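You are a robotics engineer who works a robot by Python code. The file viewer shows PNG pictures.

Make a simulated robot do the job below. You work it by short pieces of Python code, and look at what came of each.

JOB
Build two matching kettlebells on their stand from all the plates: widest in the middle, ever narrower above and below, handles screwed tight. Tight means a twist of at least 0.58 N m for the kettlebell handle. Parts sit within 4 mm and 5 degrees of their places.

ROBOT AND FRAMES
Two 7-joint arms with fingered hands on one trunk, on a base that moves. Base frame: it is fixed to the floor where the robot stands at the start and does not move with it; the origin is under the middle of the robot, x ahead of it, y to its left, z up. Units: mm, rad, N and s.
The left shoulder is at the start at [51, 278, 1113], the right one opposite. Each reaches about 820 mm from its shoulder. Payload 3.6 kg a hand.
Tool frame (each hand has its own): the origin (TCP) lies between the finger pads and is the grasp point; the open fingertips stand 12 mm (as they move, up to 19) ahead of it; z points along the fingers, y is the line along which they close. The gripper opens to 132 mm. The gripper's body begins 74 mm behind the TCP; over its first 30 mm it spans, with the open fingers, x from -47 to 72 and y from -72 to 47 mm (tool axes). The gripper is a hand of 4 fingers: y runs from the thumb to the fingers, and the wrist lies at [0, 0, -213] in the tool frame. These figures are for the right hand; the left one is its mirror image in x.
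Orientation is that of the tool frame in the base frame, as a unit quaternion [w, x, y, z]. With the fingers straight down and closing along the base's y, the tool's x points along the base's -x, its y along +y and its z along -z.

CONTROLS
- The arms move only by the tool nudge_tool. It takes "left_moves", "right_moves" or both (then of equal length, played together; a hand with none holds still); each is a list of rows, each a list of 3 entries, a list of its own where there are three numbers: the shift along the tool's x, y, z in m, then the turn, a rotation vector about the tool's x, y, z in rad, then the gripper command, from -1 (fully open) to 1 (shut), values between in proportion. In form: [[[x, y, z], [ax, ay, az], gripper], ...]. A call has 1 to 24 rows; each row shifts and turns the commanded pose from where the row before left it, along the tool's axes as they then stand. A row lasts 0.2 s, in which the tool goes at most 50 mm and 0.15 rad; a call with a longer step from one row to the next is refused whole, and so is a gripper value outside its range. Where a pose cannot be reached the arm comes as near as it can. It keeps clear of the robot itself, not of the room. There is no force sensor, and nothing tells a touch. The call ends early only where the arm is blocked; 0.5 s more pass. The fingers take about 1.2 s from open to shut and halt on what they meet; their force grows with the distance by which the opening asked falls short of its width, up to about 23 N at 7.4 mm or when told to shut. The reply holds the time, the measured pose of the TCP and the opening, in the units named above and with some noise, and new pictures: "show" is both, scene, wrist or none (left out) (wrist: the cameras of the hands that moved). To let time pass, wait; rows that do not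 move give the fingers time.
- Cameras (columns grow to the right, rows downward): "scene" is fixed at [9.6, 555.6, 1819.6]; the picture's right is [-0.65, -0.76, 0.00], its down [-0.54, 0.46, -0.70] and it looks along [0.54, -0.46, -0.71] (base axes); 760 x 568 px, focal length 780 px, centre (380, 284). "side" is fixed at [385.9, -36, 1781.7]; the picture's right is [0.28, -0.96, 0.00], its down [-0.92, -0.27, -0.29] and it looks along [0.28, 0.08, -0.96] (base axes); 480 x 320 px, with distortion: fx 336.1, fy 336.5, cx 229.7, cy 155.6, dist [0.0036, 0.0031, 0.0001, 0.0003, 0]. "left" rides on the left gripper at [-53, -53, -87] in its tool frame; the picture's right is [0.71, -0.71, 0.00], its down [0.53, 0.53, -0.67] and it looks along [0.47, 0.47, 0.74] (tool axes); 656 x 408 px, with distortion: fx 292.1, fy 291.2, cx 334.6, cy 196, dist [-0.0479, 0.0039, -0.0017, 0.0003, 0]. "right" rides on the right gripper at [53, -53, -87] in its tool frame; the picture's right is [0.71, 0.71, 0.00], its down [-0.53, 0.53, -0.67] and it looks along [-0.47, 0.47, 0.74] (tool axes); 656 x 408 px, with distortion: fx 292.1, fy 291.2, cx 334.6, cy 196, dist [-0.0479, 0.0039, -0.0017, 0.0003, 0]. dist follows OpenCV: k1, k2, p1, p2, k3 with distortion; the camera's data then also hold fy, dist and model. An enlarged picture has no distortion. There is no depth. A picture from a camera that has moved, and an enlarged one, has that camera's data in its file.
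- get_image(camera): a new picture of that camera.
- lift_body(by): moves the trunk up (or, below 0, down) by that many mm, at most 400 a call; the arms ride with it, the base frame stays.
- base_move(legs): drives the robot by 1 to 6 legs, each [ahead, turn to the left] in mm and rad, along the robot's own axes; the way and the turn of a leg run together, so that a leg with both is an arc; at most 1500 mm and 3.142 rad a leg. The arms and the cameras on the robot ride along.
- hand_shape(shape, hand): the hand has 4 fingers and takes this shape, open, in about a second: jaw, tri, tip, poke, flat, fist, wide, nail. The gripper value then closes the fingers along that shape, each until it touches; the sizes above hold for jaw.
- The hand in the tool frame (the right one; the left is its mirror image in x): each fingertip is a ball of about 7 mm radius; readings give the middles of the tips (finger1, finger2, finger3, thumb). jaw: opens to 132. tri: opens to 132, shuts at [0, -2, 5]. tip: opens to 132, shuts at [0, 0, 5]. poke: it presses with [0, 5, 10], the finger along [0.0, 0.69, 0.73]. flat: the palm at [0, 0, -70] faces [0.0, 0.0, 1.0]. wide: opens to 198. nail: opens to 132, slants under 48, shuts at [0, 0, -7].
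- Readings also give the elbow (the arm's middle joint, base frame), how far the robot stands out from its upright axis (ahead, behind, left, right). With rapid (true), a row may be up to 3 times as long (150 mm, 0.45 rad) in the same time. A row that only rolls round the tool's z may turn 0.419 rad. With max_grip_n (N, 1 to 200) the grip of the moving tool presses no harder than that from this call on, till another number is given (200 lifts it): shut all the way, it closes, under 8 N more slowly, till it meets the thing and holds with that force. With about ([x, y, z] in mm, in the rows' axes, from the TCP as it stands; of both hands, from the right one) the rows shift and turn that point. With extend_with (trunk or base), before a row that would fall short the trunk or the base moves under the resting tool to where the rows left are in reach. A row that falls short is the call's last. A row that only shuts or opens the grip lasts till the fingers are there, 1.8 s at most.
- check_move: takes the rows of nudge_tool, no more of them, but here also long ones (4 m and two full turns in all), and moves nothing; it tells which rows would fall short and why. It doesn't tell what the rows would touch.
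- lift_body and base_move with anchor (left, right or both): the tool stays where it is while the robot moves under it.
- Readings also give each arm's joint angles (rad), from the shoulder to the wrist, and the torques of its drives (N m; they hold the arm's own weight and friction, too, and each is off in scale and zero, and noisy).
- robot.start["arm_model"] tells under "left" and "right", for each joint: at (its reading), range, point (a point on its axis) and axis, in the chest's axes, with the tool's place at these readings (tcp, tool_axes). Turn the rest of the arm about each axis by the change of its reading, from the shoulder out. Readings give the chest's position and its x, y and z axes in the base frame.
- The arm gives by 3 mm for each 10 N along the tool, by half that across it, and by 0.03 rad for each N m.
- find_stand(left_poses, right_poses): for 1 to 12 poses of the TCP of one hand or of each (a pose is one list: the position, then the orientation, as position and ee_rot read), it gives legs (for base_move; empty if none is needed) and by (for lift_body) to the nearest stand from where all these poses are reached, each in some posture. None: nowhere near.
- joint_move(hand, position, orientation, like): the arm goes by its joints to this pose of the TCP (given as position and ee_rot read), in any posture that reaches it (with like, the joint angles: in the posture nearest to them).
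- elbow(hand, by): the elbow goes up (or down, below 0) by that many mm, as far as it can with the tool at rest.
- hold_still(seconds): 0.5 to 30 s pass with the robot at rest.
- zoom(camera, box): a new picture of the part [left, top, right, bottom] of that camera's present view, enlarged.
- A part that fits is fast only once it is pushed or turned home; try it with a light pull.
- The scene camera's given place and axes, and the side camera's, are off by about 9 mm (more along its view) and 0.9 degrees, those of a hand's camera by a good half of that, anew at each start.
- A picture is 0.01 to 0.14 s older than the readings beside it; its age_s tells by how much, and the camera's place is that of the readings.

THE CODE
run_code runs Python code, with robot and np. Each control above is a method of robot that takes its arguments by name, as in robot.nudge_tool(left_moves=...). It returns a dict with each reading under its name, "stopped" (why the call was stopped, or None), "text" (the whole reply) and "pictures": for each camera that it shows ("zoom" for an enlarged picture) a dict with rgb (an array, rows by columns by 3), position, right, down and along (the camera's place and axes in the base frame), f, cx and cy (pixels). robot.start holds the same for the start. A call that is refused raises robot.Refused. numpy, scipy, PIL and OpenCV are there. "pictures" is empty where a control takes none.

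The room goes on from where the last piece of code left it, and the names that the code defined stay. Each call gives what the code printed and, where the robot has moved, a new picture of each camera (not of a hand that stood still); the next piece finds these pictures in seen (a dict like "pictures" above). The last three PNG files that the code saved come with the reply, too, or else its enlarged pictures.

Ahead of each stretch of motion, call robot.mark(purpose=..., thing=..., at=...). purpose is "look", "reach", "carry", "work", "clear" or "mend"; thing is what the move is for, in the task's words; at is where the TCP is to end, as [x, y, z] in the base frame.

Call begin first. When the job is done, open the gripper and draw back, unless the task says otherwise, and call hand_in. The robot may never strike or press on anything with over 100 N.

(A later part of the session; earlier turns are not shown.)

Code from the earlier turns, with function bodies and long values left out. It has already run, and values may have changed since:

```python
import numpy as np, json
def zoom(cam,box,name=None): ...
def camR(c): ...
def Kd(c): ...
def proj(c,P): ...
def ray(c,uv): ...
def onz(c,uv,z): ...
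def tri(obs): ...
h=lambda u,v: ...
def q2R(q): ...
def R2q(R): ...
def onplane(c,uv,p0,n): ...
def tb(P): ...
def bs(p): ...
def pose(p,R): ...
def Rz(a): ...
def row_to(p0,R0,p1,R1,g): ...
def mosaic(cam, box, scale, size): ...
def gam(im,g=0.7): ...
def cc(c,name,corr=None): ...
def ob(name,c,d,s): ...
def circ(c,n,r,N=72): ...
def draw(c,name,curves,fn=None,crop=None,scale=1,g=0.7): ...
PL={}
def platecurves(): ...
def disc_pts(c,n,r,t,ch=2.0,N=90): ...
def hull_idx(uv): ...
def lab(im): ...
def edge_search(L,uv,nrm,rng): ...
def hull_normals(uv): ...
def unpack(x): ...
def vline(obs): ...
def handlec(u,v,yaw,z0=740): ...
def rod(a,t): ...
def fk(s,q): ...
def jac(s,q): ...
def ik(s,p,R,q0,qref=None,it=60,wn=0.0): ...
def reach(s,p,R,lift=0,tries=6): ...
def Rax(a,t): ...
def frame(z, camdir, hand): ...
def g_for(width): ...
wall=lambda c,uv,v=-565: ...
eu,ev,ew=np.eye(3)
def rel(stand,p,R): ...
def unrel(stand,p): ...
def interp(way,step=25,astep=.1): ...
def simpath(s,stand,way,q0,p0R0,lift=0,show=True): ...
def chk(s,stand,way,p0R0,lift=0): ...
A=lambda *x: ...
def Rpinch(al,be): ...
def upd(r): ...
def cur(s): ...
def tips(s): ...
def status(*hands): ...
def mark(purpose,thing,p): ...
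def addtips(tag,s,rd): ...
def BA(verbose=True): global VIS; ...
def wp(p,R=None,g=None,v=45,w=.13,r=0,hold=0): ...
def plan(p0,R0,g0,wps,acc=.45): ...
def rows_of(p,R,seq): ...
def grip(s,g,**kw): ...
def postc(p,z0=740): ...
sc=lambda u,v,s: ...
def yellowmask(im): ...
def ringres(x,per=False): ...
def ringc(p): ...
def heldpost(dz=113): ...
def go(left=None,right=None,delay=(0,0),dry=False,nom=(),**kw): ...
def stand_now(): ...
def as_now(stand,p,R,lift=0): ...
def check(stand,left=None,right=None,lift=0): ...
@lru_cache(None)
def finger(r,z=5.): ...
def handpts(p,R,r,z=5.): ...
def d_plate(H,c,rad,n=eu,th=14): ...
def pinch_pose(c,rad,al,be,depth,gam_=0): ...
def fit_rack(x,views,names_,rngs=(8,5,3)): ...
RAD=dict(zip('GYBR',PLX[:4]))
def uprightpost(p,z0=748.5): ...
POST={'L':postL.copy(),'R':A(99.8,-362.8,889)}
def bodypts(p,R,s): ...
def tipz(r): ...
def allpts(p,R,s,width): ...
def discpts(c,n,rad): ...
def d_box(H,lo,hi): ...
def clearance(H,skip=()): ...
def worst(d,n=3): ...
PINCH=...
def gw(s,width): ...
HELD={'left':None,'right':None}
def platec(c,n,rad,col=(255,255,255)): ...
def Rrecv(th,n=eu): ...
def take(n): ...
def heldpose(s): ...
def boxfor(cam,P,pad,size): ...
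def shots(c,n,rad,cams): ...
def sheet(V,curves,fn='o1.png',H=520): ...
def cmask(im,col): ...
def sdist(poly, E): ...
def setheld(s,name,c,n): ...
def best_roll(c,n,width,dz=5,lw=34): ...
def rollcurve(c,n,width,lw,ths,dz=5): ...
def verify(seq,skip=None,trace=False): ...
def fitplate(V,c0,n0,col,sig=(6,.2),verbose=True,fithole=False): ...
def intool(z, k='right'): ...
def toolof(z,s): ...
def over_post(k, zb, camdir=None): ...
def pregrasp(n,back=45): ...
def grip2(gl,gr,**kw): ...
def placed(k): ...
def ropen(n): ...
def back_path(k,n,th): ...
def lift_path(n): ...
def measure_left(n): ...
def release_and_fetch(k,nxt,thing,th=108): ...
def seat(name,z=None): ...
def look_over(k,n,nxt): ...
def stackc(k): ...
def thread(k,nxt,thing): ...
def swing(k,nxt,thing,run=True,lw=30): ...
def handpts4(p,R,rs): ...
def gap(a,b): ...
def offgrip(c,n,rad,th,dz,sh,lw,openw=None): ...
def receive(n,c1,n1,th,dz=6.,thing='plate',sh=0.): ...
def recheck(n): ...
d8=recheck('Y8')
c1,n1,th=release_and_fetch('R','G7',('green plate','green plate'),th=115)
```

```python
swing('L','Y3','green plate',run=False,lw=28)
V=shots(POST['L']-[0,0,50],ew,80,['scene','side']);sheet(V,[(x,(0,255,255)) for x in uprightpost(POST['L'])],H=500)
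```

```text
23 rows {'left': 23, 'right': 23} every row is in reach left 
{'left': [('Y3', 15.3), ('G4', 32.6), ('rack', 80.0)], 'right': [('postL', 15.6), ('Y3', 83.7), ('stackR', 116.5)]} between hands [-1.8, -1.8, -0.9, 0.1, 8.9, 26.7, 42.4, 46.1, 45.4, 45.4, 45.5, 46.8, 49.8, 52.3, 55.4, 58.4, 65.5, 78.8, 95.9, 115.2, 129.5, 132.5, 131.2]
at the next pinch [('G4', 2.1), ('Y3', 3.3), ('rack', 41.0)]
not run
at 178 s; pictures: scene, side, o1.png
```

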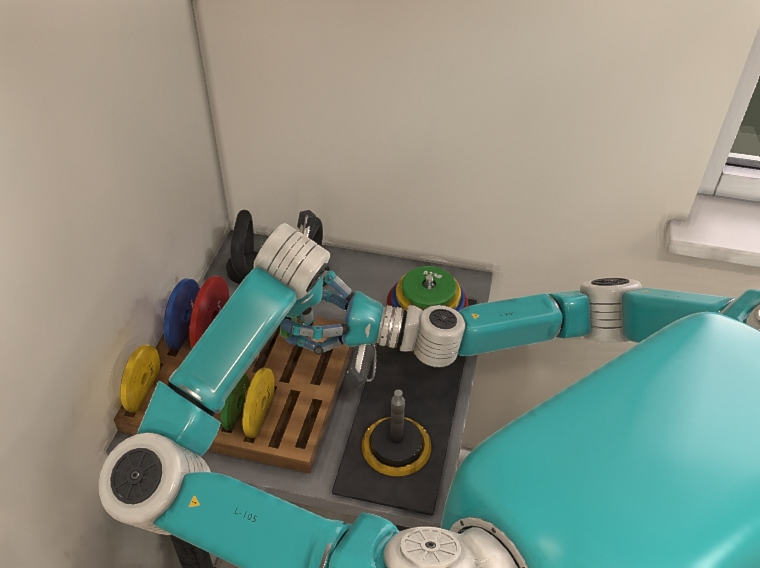

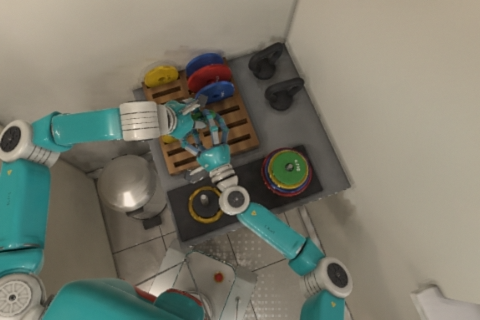

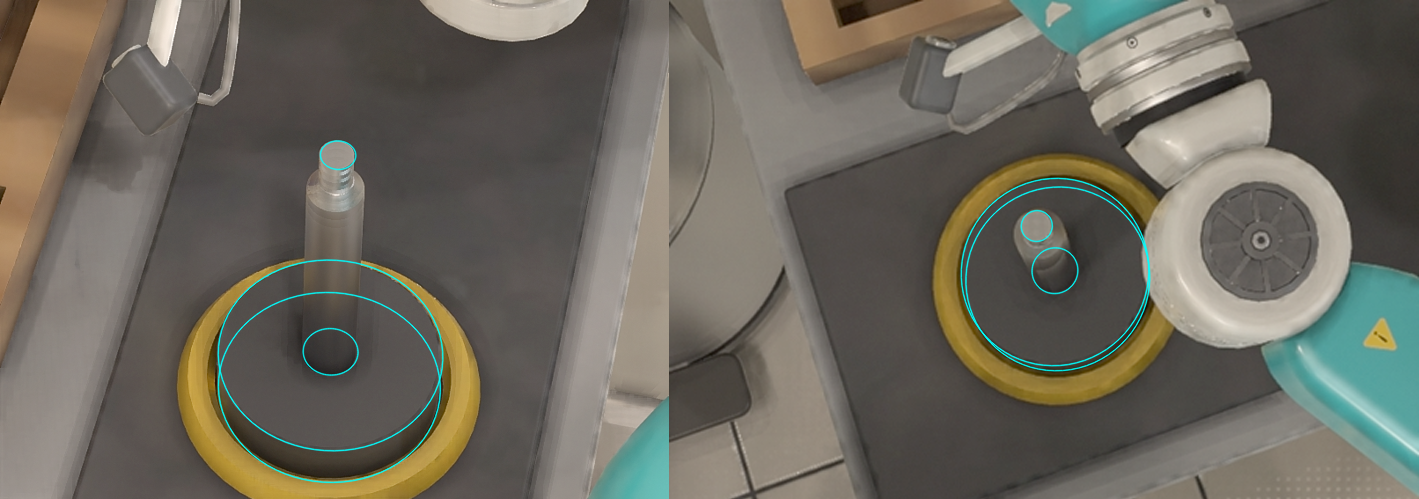

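```python
swing('L','Y3','green plate',lw=28);d=recheck('Y3');d4=recheck('G4')
```

```text
23 rows {'left': 23, 'right': 23} every row is in reach left 
{'left': [('Y3', 15.3), ('G4', 32.6), ('rack', 80.0)], 'right': [('postL', 15.6), ('Y3', 83.7), ('stackR', 116.5)]} between hands [-1.8, -1.8, -0.9, 0.1, 8.9, 26.7, 42.4, 46.1, 45.4, 45.4, 45.5, 46.8, 49.8, 52.3, 55.4, 58.4, 65.5, 78.8, 95.9, 115.2, 129.5, 132.5, 131.2]
at the next pinch [('G4', 2.1), ('Y3', 3.3), ('rack', 41.0)]
left rows 23 err [-0.4  0.  -0.4] rot deg [ 0.08 -0.15  0.03]
right rows 23 err [-0.5 -0.9  0.9] rot deg [0.12 0.15 0.07]
left p [321.2 -74.5 872.5] z [0.002, -0.499, -0.867] w 35.5 elbow [ 282.  311. 1002.] q [ 0.81  1.   -0.61  1.83 -1.87  1.29 -0.81]
   tips [[-24.3, 0.0, 5.4], [0.6, 24.3, 5.2], [23.8, 0.5, 5.5], [0.1, -24.1, 5.3]] tq [12.91, 6.65, 5.41, 1.37, 0.09, -0.38, -0.07]
right p [  95.9 -113.4  913.9] z [-0.005, 0.009, -1.0] w 83.3 elbow [-115. -309. 1133.] q [ 1.69  0.26 -1.3   1.51  1.64 -1.54  1.27]
   tips [[52.3, 0.0, 5.1], [-0.1, 51.2, 5.5], [-46.7, -0.1, 5.4], [-0.6, -48.8, 5.1]] tq [14.72, 5.83, 6.72, -0.46, -0.16, 0.3, 0.08]
t 183.8 stopped None base [-230.75   98.27] -42.3 chest [133.4, 37.8, 1098.1]
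in hand [1.6 2.7 9. ] tilt deg [-0.6  0.1] tips middle [2.8 1.2] tips z [5.1 5.5 5.4 5.1] tips r 49.8
plate [  98.95 -112.95  904.87] [-0.01 -0.   -1.  ]
Y3 offset [1.6 0.8 4.3] normal [ 1.   -0.01 -0.05] cam-read [-0.   0.3  1.2]
G4 offset [ 4.2  0.1 -0.4] normal [ 1.   -0.01  0.02] cam-read [-0.   0.3  1.2]
at 184 s; pictures: scene, right, left, side, o1.png
```

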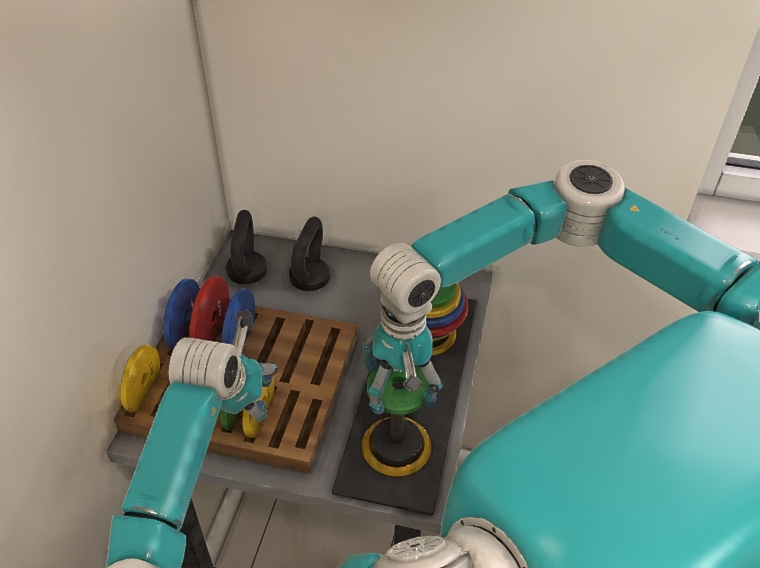

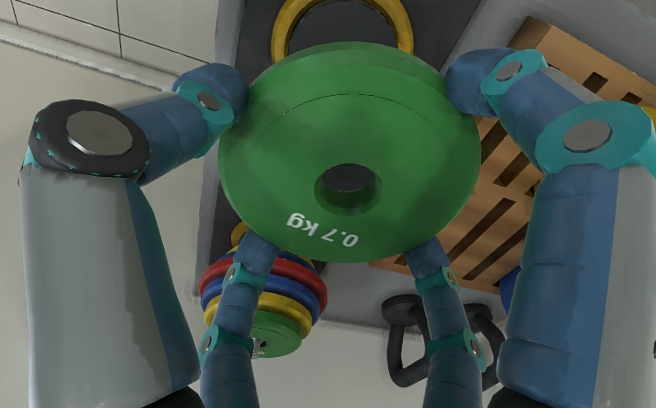

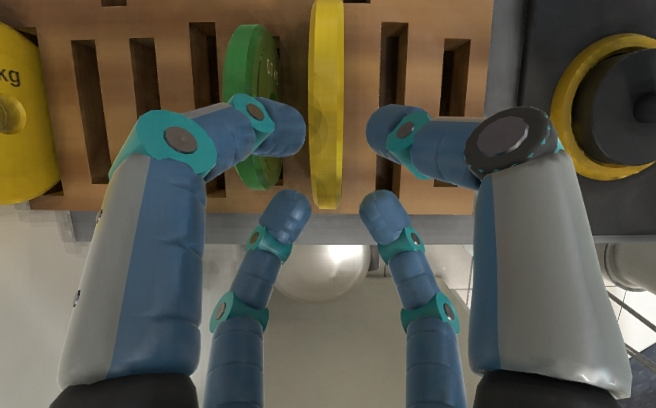

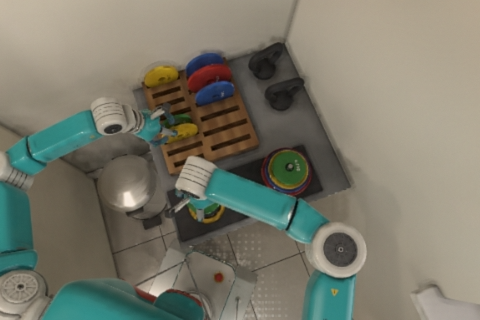

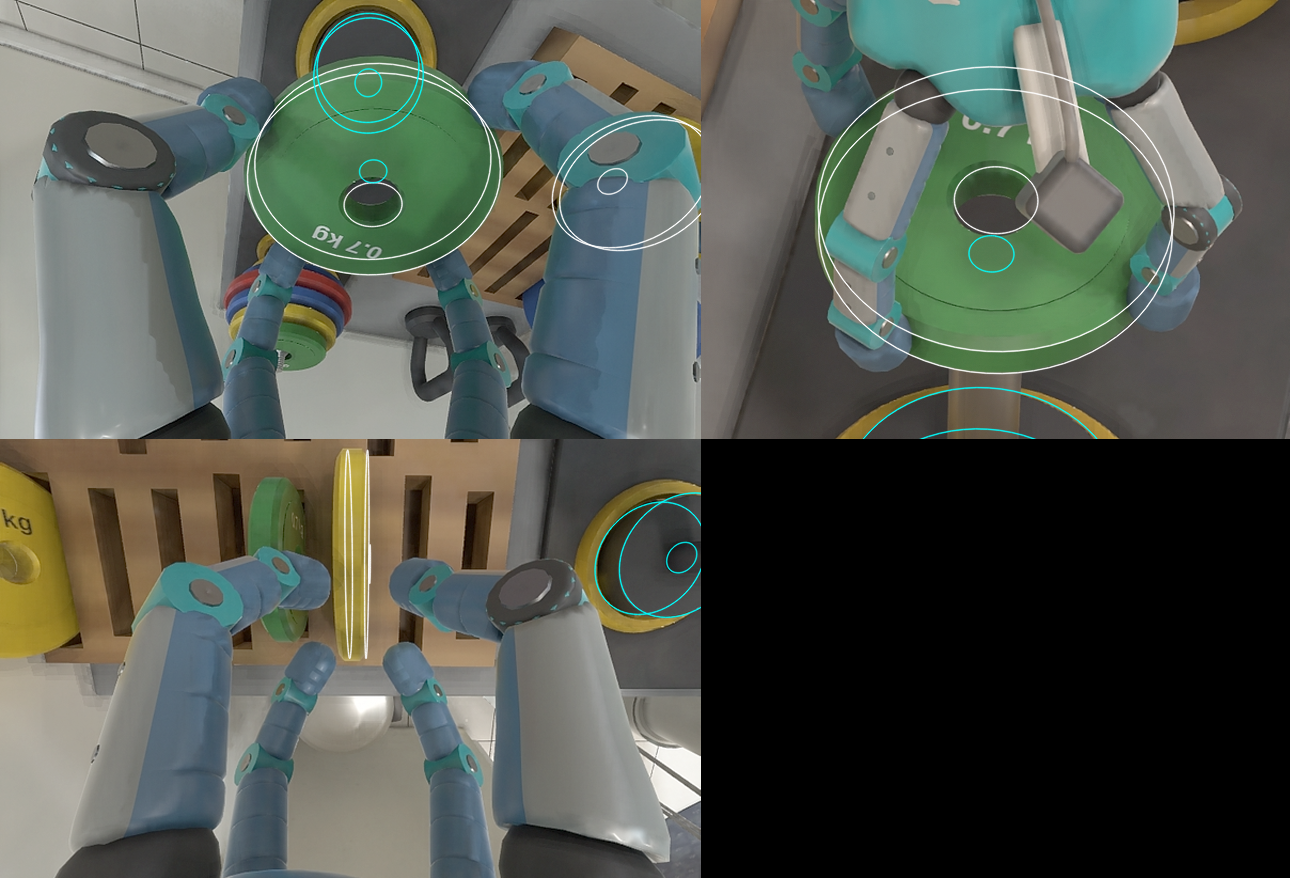

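```python
for n in ('Y3','G4','Y8','B4','R5','B6'):
    V=shots(PL[n],eu,RAD[n[0]],['scene','side']+(['left'] if n in('Y3','G4') else []))
    c,nn=fitplate(V,PL[n],eu,n[0],sig=(3,.08))
    if n=='Y3': sheet(V,platec(PL[n],eu,RAD[n[0]]),'o1.png',H=440);cY,nY=c,nn
    if n=='B4': sheet(V,platec(PL[n],eu,RAD[n[0]]),'o2.png',H=440)
```

```text
fit [ 325.7 -105.3  805.9] [0.999, -0.013, 0.035] shift [4.  0.6 6.3] [] {'scene': (49, 238, 0), 'side': (104, 327, 0), 'left': (237, 393, 0)}
fit [ 365.7 -105.7  791.5] [1.0, -0.009, -0.007] shift [3.1 0.3 0.8] [] {'scene': (39, 102, 0), 'side': (78, 207, 0), 'left': (127, 211, 0)}
fit [ 530.2 -106.   802.6] [1.0, -0.01, 0.0] shift [ 1.5 -0.5  3. ] [] {'scene': (179, 297, 0), 'side': (253, 324, 0)}
fit [ 414.5 -248.2  809.3] [0.998, 0.017, 0.066] shift [ 4.9 -0.2  1.5] [] {'scene': (99, 229, 0), 'side': (169, 403, 0)}
fit [ 464.1 -248.9  818. ] [1.0, -0.012, 0.004] shift [ 2.7 -1.2  2.5] [] {'scene': (251, 371, 0), 'side': (279, 306, 0)}
fit [ 515.2 -247.8  808.5] [1.0, 0.019, -0.011] shift [1.5 0.2 0.7] [] {'scene': (134, 286, 0), 'side': (150, 232, 0)}
at 184 s; pictures: o1.png, o2.png
```

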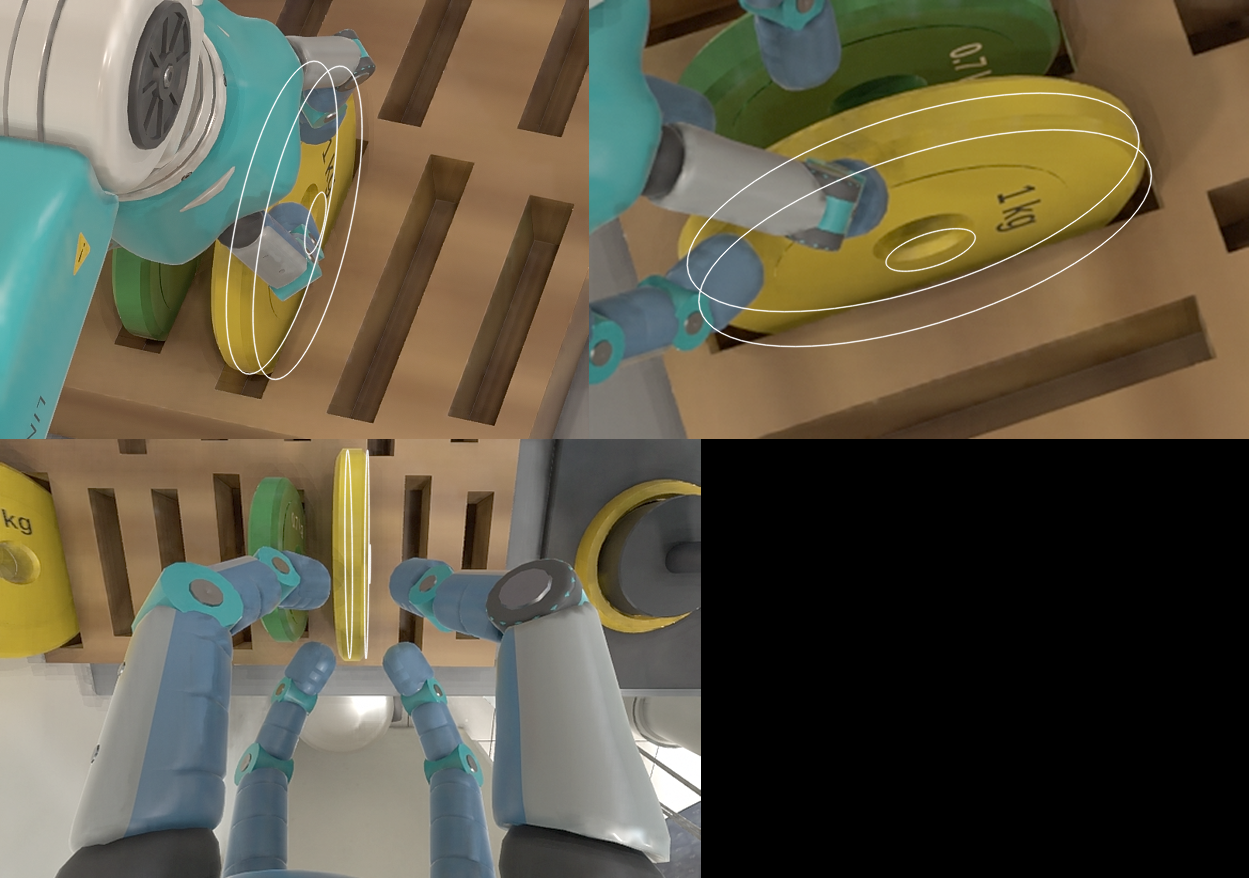

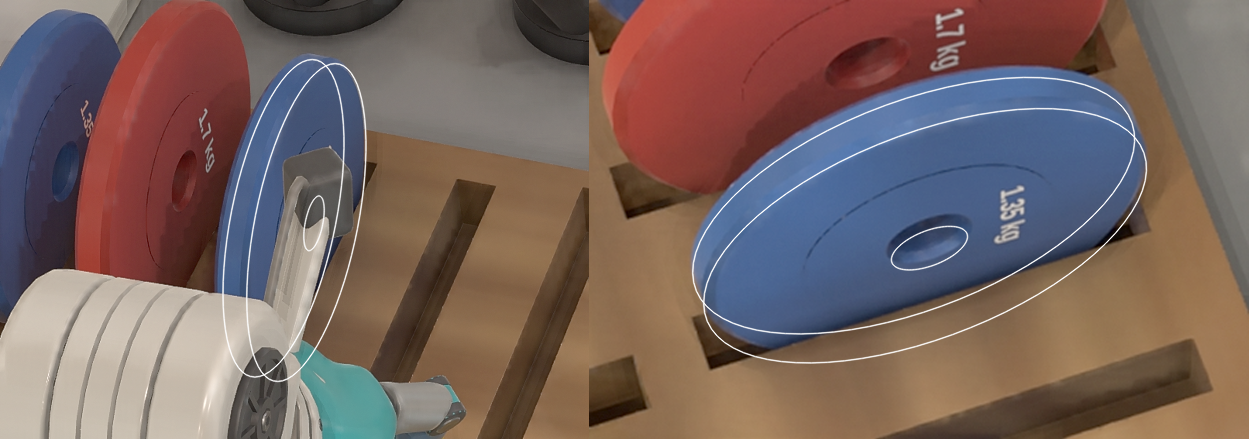

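```python
for n,s in dict(Y3=3.2,G4=3.2,Y8=1.,B4=3.,R5=2.6,B6=2.2).items(): PL[n]=PL[n]+[s,0,0]
V=shots(PL['Y3'],eu,RAD['Y'],['scene','side','left']);sheet(V,platec(PL['Y3'],eu,RAD['Y'])+platec(PL['G4'],eu,RAD['G']),'o1.png',H=360)
ok_=thread('L','Y3','green plate')
```

```text
shift [ 1.05 -0.37  0.  ] TCP to 821.5 left to slide 33.76983253164383
8 rows {'left': 5, 'right': 8} every row is in reach left 
{'left': [('G4', 2.1), ('Y3', 3.3), ('rack', 41.0)], 'right': [('table', 56.4), ('rack', 79.2), ('stackR', 118.4)]} between hands (126.9, 5)
left rows 8 err [ 0.2 -1.3 -0.4] rot deg [ 0.08 -0.15  0.03]
right rows 8 err [0.4 0.  0.7] rot deg [-0.01  0.07  0.15]
left p [325.1 -98.3 833.6] z [0.002, -0.499, -0.867] w 35.5 elbow [276. 291. 982.] q [ 0.81  0.91 -0.67  1.73 -1.94  1.23 -0.85]
   tips [[-24.3, 0.0, 5.4], [0.6, 24.3, 5.2], [23.8, 0.5, 5.5], [0.1, -24.1, 5.3]] tq [13.23, 6.11, 5.35, 1.84, 0.1, -0.38, -0.08]
right p [  97.4 -113.7  821.6] z [0.001, 0.011, -1.0] w 83.4 elbow [-117. -306. 1080.] q [ 1.54  0.2  -1.41  1.48  1.49 -1.42  1.26]
   tips [[52.3, 0.0, 5.1], [-0.8, 51.6, 5.5], [-46.7, -0.1, 5.4], [-0.8, -47.7, 4.8]] tq [14.71, 4.3, 6.8, -0.33, -0.19, 0.4, 0.03]
t 185.9 stopped None base [-230.75   98.27] -42.3 chest [133.4, 37.8, 1098.1]
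threaded True
at 186 s; pictures: scene, right, left, side, o1.png, o2.png
```

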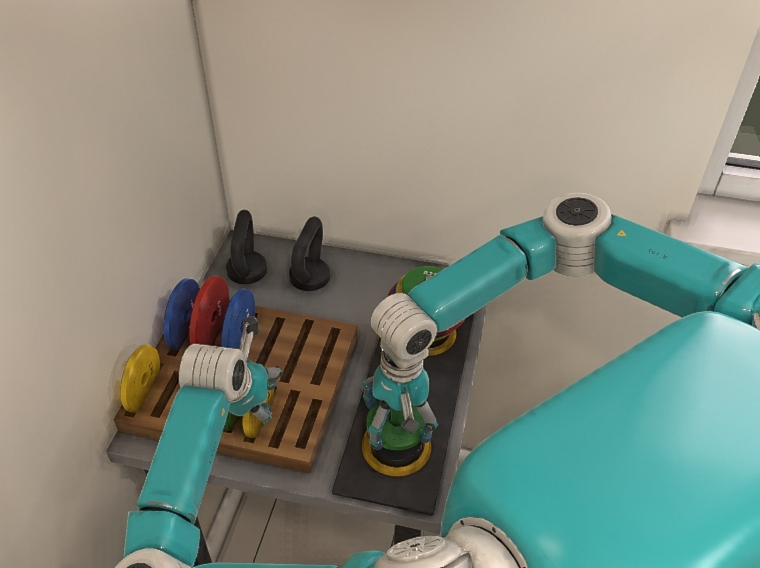

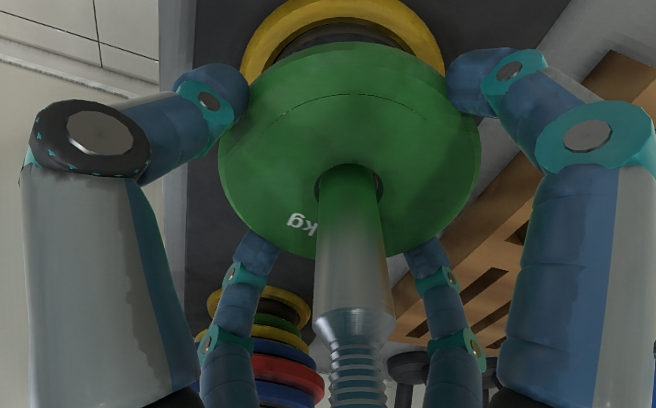

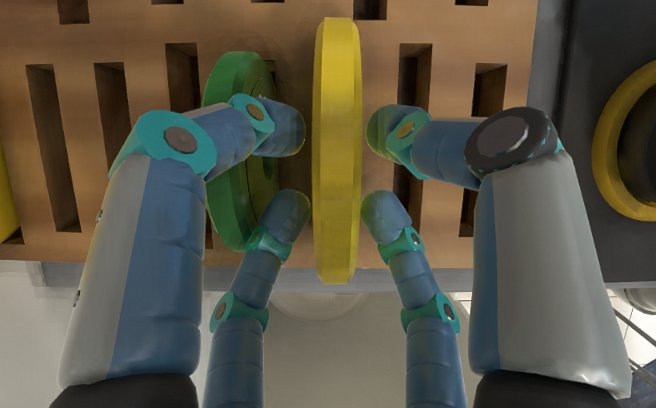

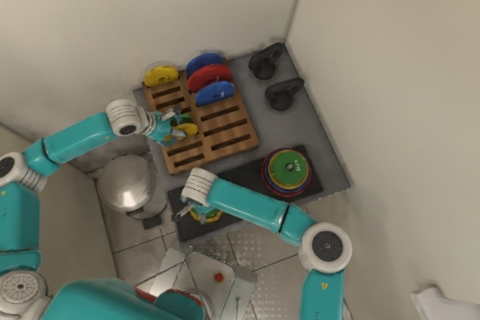

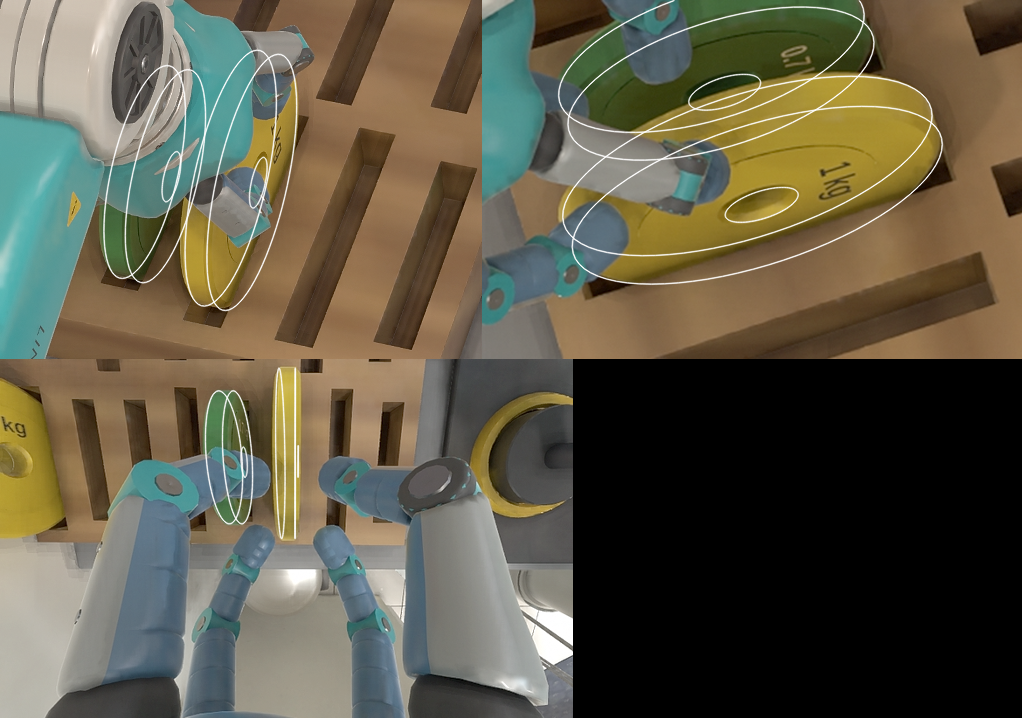

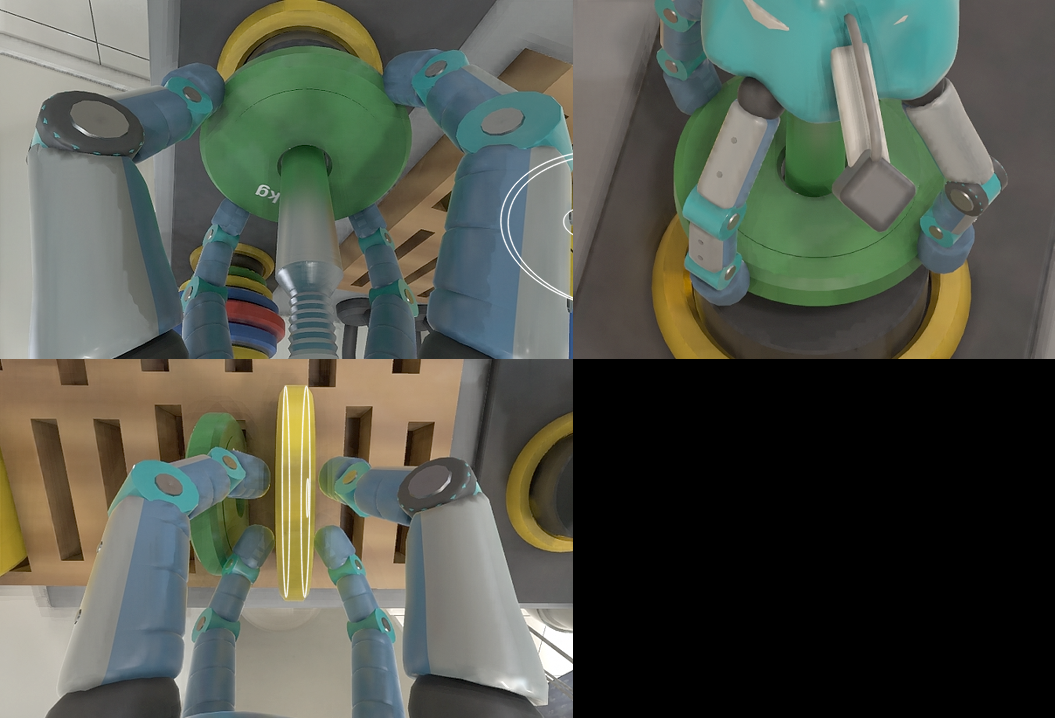

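```python
c1,n1,th=release_and_fetch('L','Y3',('green plate','yellow plate'),th=109)
```

```text
left tips [[-14.9, 0.4, 4.2], [-0.3, 15.3, 5.4], [15.9, -0.1, 4.6], [-0.2, -14.7, 3.4]]
17 rows {'left': 11, 'right': 17} every row is in reach left 
{'left': [('G4', 7.4), ('B4', 79.5), ('R5', 125.0)], 'right': [('postL', 5.7), ('table', 63.1), ('rack', 66.7)]} between hands (28.7, 16)
left rows 17 err [ 1.4 -0.3 -0.6] rot deg [-0.31  0.55 -0.04]
right rows 17 err [ 1.2  0.9 -1.1] rot deg [ 0.24  0.47 -0.14]
left p [ 272.  -156.6 1014. ] z [-0.004, -0.503, -0.864] w 21.7 elbow [ 297.  206. 1069.] q [ 1.22  0.82 -0.62  1.73 -1.79  1.55 -0.6 ]
   tips [[-14.9, 0.4, 4.2], [-0.3, 15.3, 5.4], [15.9, -0.1, 4.6], [-0.2, -14.7, 3.4]] tq [20.3, 5.36, 8.69, 1.35, -0.16, -1.53, -0.08]
right p [ 203.2 -164.1  973.9] z [1.0, -0.002, -0.008] w 127.5 elbow [-211. -374.  989.] q [ 1.16  0.46 -1.31  1.91 -0.39 -0.91  2.01]
   tips [[70.1, 0.0, 5.9], [0.1, 69.3, 6.1], [-70.3, 0.1, 4.7], [0.2, -70.2, 5.8]] tq [11.7, 2.93, 5.03, 1.64, -0.6, 0.17, 0.13]
t 191.9 stopped None base [-230.75   98.27] -42.3 chest [134.0, 38.5, 1095.8]
fit [ 271.  -162.5  982.3] [0.999, -0.017, -0.035] shift [-0.1  3.   6.9] [] {'left': (242, 538, 0), 'right': (447, 594, 94), 'scene': (133, 271, 0), 'side': (117, 280, 0)}
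left tips along normal [ 10.78  11.03 -11.33 -10.3 ] from rim [21.85 30.42 30.4  21.62]
roll 110 -0.9
at 192 s; pictures: scene, right, left, side, o1.png
```

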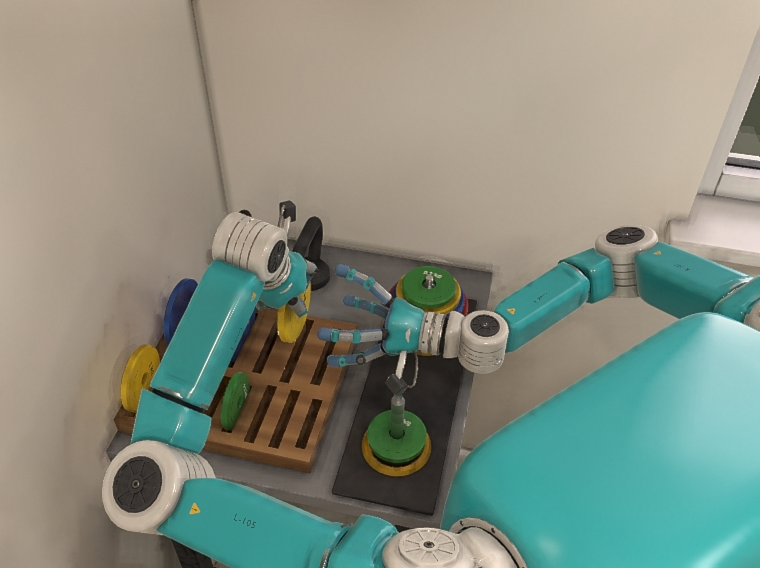

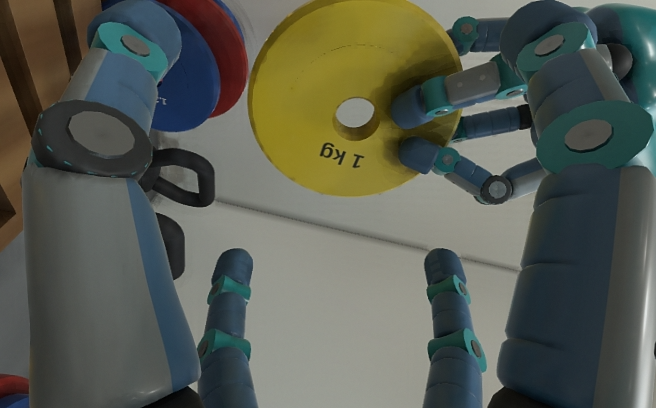

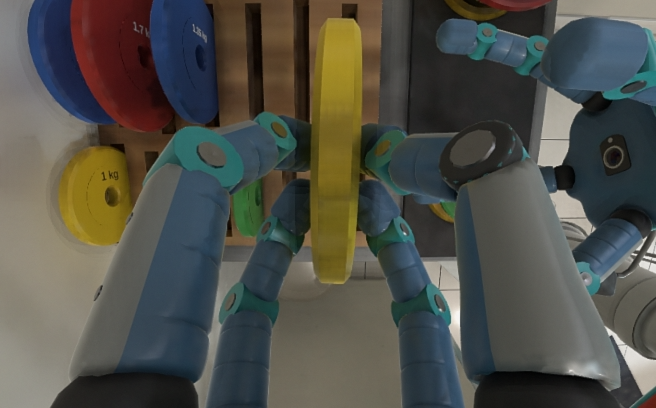

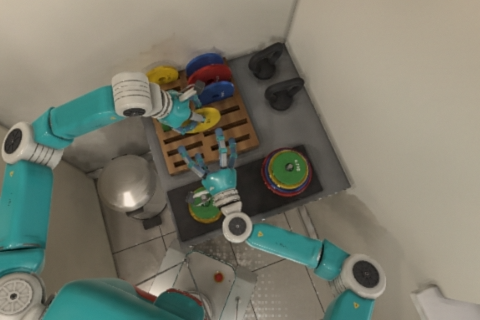

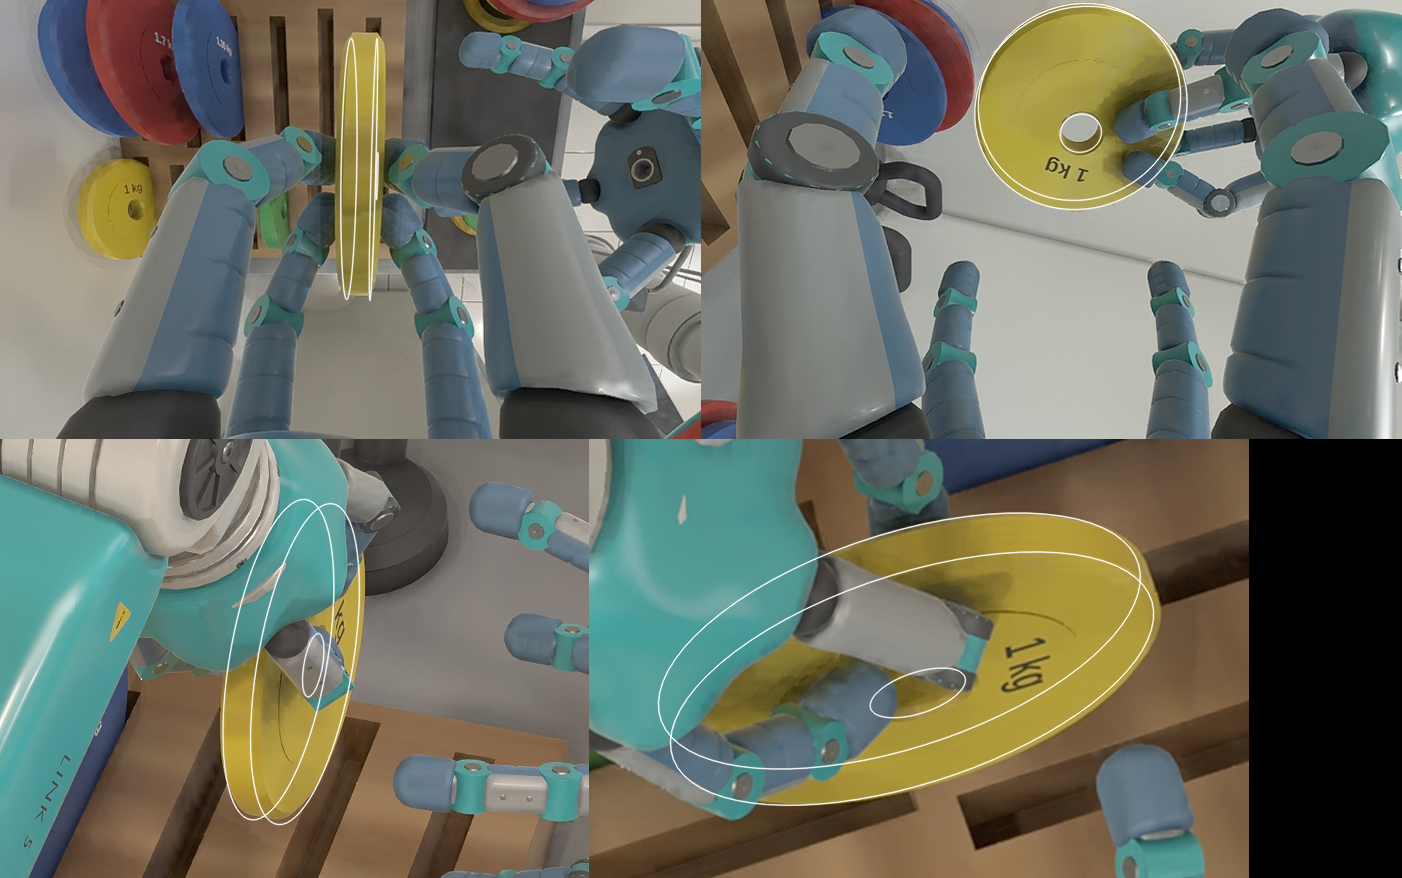

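```python
def bestroll(n,c1,n1,th,dz,sh,lw=28):
    ts=np.arange(th-4,th+4.1,.5);g=[min(offgrip(c1,n1,RAD[n[0]],t,dz,sh,lw)[0],offgrip(c1,n1,RAD[n[0]],t,dz,sh,18,2*RAD[n[0]]+13)[0]) for t in ts];i=int(np.argmax(g));print('roll',ts[i],'gap',g[i]);return float(ts[i])
t_=bestroll('Y3',c1,n1,th,6.5,1.5)
r_=receive('Y3',c1,n1,t_,dz=6.5,thing='yellow plate',sh=1.5)
```

```text
roll 109.5 gap 0.4
6 rows {'right': 6} every row is in reach right 
{'right': [('postL', 47.6), ('G4', 117.0), ('stackL', 130.2)]} between hands (4.4, 4)
right rows 6 err [-0.1 -1.8  1. ] rot deg [-0.04 -0.21  0.3 ]
before closing: plate in hand [0.5 0.5 6.8] [-0.2 -0.1] meant [1.2 0.8 6.5]
left p [ 272.  -156.8 1014. ] z [-0.006, -0.502, -0.865] w 21.5 elbow [ 298.  207. 1068.] q [ 1.22  0.82 -0.62  1.73 -1.79  1.55 -0.6 ]
   tips [[-14.9, 0.4, 4.2], [-0.3, 15.3, 5.4], [15.9, -0.1, 4.6], [-0.2, -14.7, 3.4]] tq [20.25, 5.34, 8.79, 1.37, -0.19, -1.48, -0.06]
right p [ 264.6 -165.   982.3] z [0.999, -0.017, -0.03] w 104.6 elbow [-171. -346. 1008.] q [ 1.26  0.33 -1.29  1.66 -0.32 -0.81  2.01]
   tips [[60.7, -1.0, 5.9], [0.0, 58.3, 6.2], [-57.0, 0.0, 6.2], [-0.6, -58.9, 6.1]] tq [12.95, 3.64, 5.16, 0.82, -0.54, 0.13, 0.11]
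t 195.8 stopped None base [-230.75   98.27] -42.3 chest [133.4, 38.3, 1098.0]
in hand [0.6 0.8 6.7] tilt deg [-0.4 -0. ] tips middle [ 1.9 -0.3] tips z [5.9 6.2 6.2 6.1] tips r 58.7
at 196 s; pictures: scene, right, side, o1.png
```

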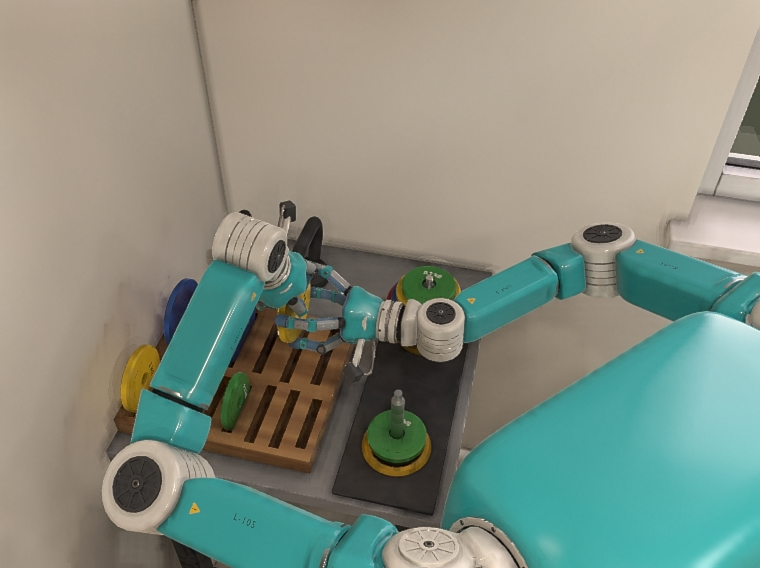

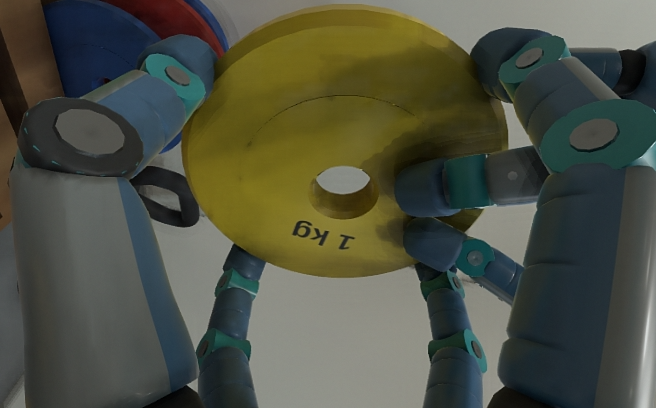

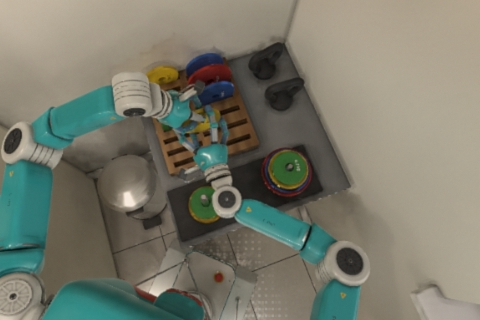

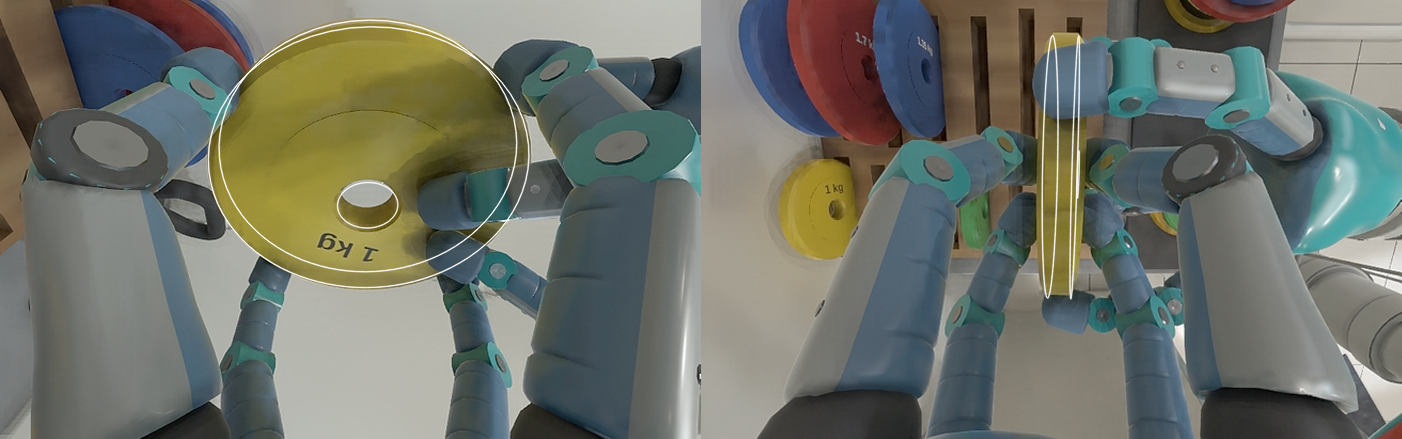

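```python
swing('L','B4','yellow plate',lw=29)
if HELD['left'] is None: d=recheck('B4');d5=recheck('R5')
```

```text
22 rows {'left': 22, 'right': 22} every row is in reach left 
{'left': [('B4', 9.7), ('R5', 16.9), ('G4', 58.8)], 'right': [('postL', 20.6), ('stackL', 113.5), ('G4', 124.7)]} between hands [-1.6, -1.6, -0.6, 0.9, 4.6, 20.2, 36.8, 41.8, 41.8, 42.9, 45.6, 50.1, 55.1, 57.5, 66.3, 84.2, 109.7, 137.2, 164.6, 183.8, 193.8, 197.0]
at the next pinch [('B4', 3.3), ('R5', 4.2), ('G4', 51.5)]
left rows 22 err [-1.7  0.9  1.9] rot deg [ 0.25 -0.43  0.12]
right rows 22 err [-1.6  1.4 -2.6] rot deg [-0.17 -0.01  0.07]
left p [ 409.8 -211.4  884.7] z [0.06, -0.611, -0.789] w 35.1 elbow [ 276.  180. 1013.] q [ 1.11  0.67 -0.68  1.13 -1.89  1.12 -1.13]
   tips [[-23.1, 0.0, 5.6], [0.4, 24.0, 5.3], [24.7, -0.3, 6.0], [0.9, -24.1, 4.9]] tq [17.67, 4.56, 4.57, 2.1, 0.28, -0.54, -0.1]
right p [  97.  -111.3  910.1] z [0.003, 0.003, -1.0] w 103.6 elbow [-117. -309. 1149.] q [ 1.75  0.27 -1.38  1.51  1.69 -1.47  1.28]
   tips [[60.7, -1.0, 5.9], [0.0, 58.3, 6.2], [-57.0, 0.0, 6.2], [-0.6, -58.9, 6.1]] tq [16.13, 7.39, 7.83, -1.47, -0.1, 0.26, 0.01]
t 201.5 stopped None base [-230.75   98.27] -42.3 chest [134.0, 38.1, 1094.7]
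in hand [1.  0.5 6.5] tilt deg [0.2 0.1] tips middle [ 1.9 -0.3] tips z [5.9 6.2 6.2 6.1] tips r 58.7
plate [  97.93 -110.61  903.6 ] [ 0.01  0.01 -1.  ]
B4 offset [-0.8 -4.  -9.1] normal [ 1.   -0.    0.01] cam-read [ 0.3  0.6 -0.9]
R5 offset [ 1.3 -2.5  2.9] normal [ 1.   -0.04  0.06] cam-read [ 0.3  0.6 -0.9]
at 202 s; pictures: scene, right, left, side, o1.png
```

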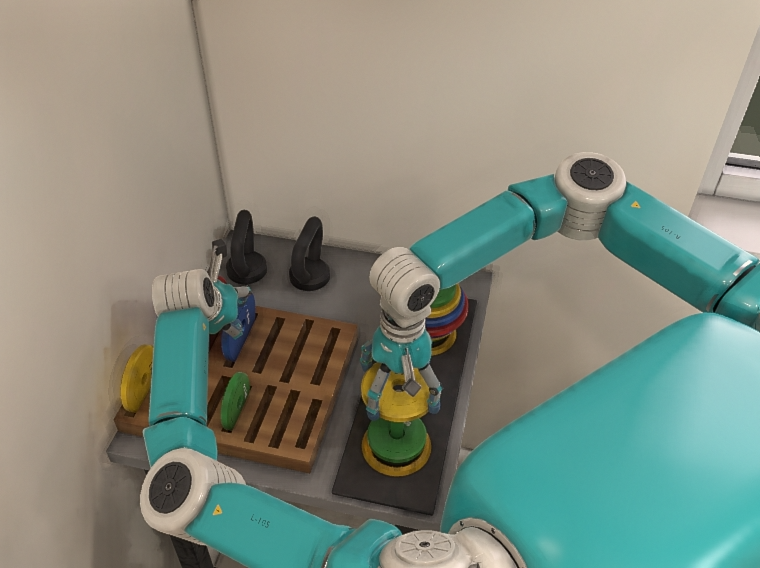

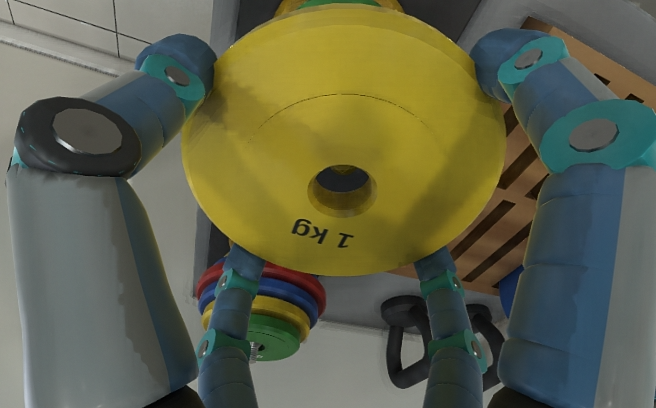

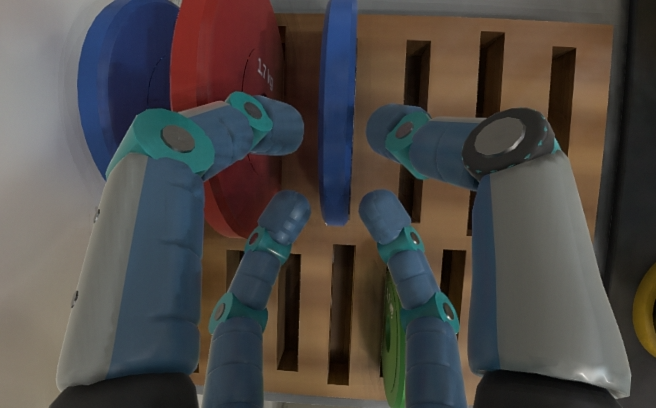

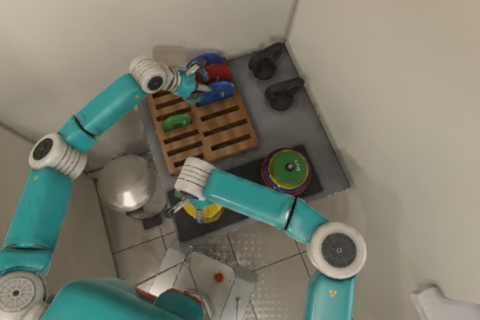

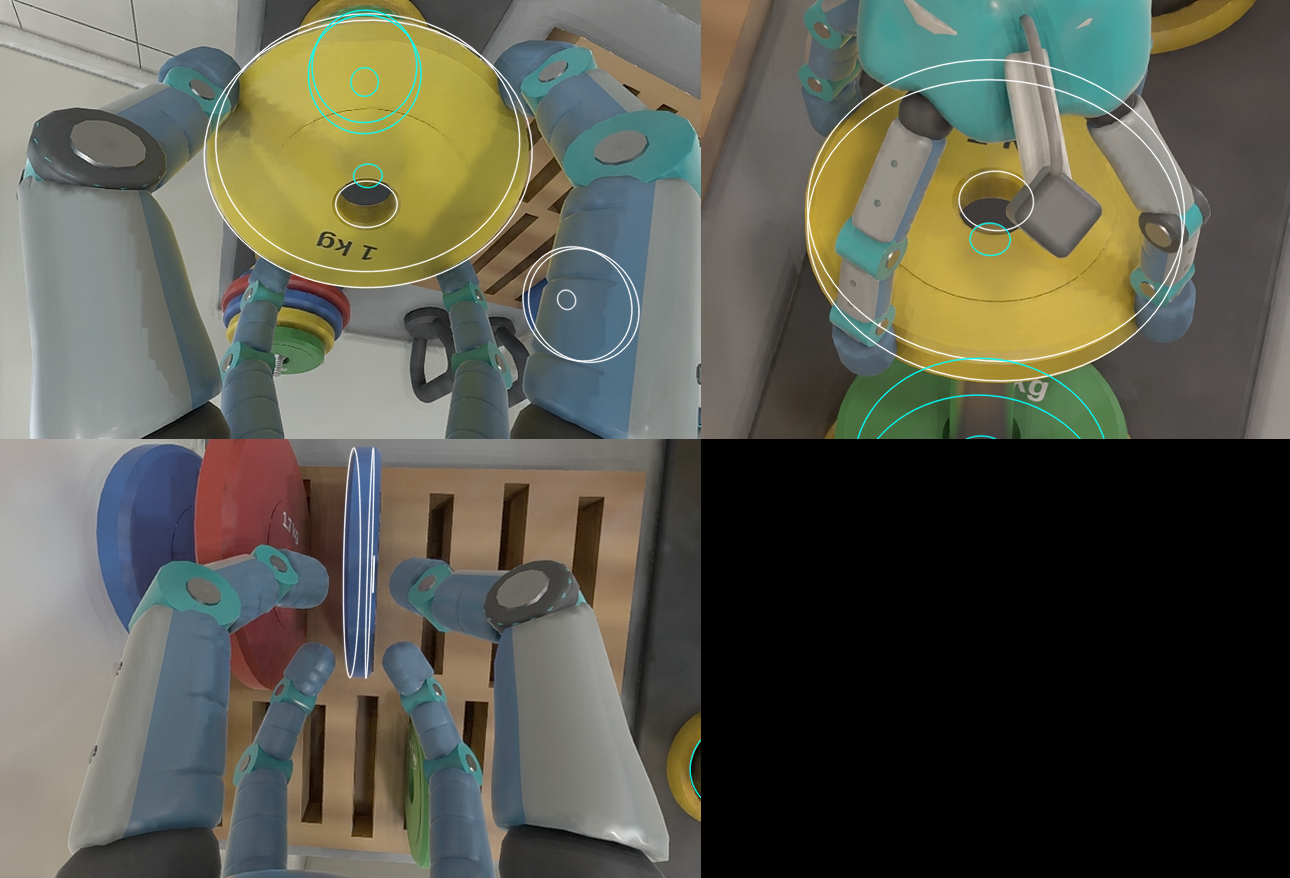

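```python
PL['B4']=PL['B4']+[-.6,0,0]
ok_=thread('L','B4','yellow plate')
```

```text
shift [ 1.24 -1.31  0.  ] TCP to 821.5 left to slide 21.853362334789153
7 rows {'left': 5, 'right': 7} every row is in reach left 
{'left': [('B4', 2.7), ('R5', 4.8), ('G4', 51.4)], 'right': [('table', 60.0), ('rack', 71.7), ('stackR', 115.4)]} between hands (196.7, 0)
left rows 7 err [0.3 1.  1.3] rot deg [0.19 0.22 0.02]
right rows 7 err [ 0.9 -0.2 -0.8] rot deg [ 0.02 -0.13  0.07]
left p [ 412.  -239.   848.6] z [0.05, -0.612, -0.789] w 35.1 elbow [ 262.  149. 1009.] q [ 1.14  0.55 -0.7   0.92 -1.89  1.04 -1.23]
   tips [[-23.1, 0.0, 5.6], [0.4, 24.0, 5.3], [24.7, -0.3, 6.0], [0.9, -24.1, 4.9]] tq [17.61, 5.17, 3.92, 2.58, 0.21, -0.42, -0.07]
right p [  99.1 -112.8  821.2] z [-0.001, -0.002, -1.0] w 103.6 elbow [-113. -306. 1101.] q [ 1.63  0.2  -1.5   1.47  1.57 -1.35  1.27]
   tips [[60.7, -1.0, 5.9], [0.0, 58.3, 6.2], [-57.0, 0.0, 6.2], [-0.6, -58.9, 6.1]] tq [16.36, 6.02, 7.77, -0.63, -0.08, 0.22, 0.07]
t 203.4 stopped None base [-230.75   98.27] -42.3 chest [134.0, 38.2, 1095.0]
threaded True
at 203 s; pictures: scene, right, left, side, o2.png
```

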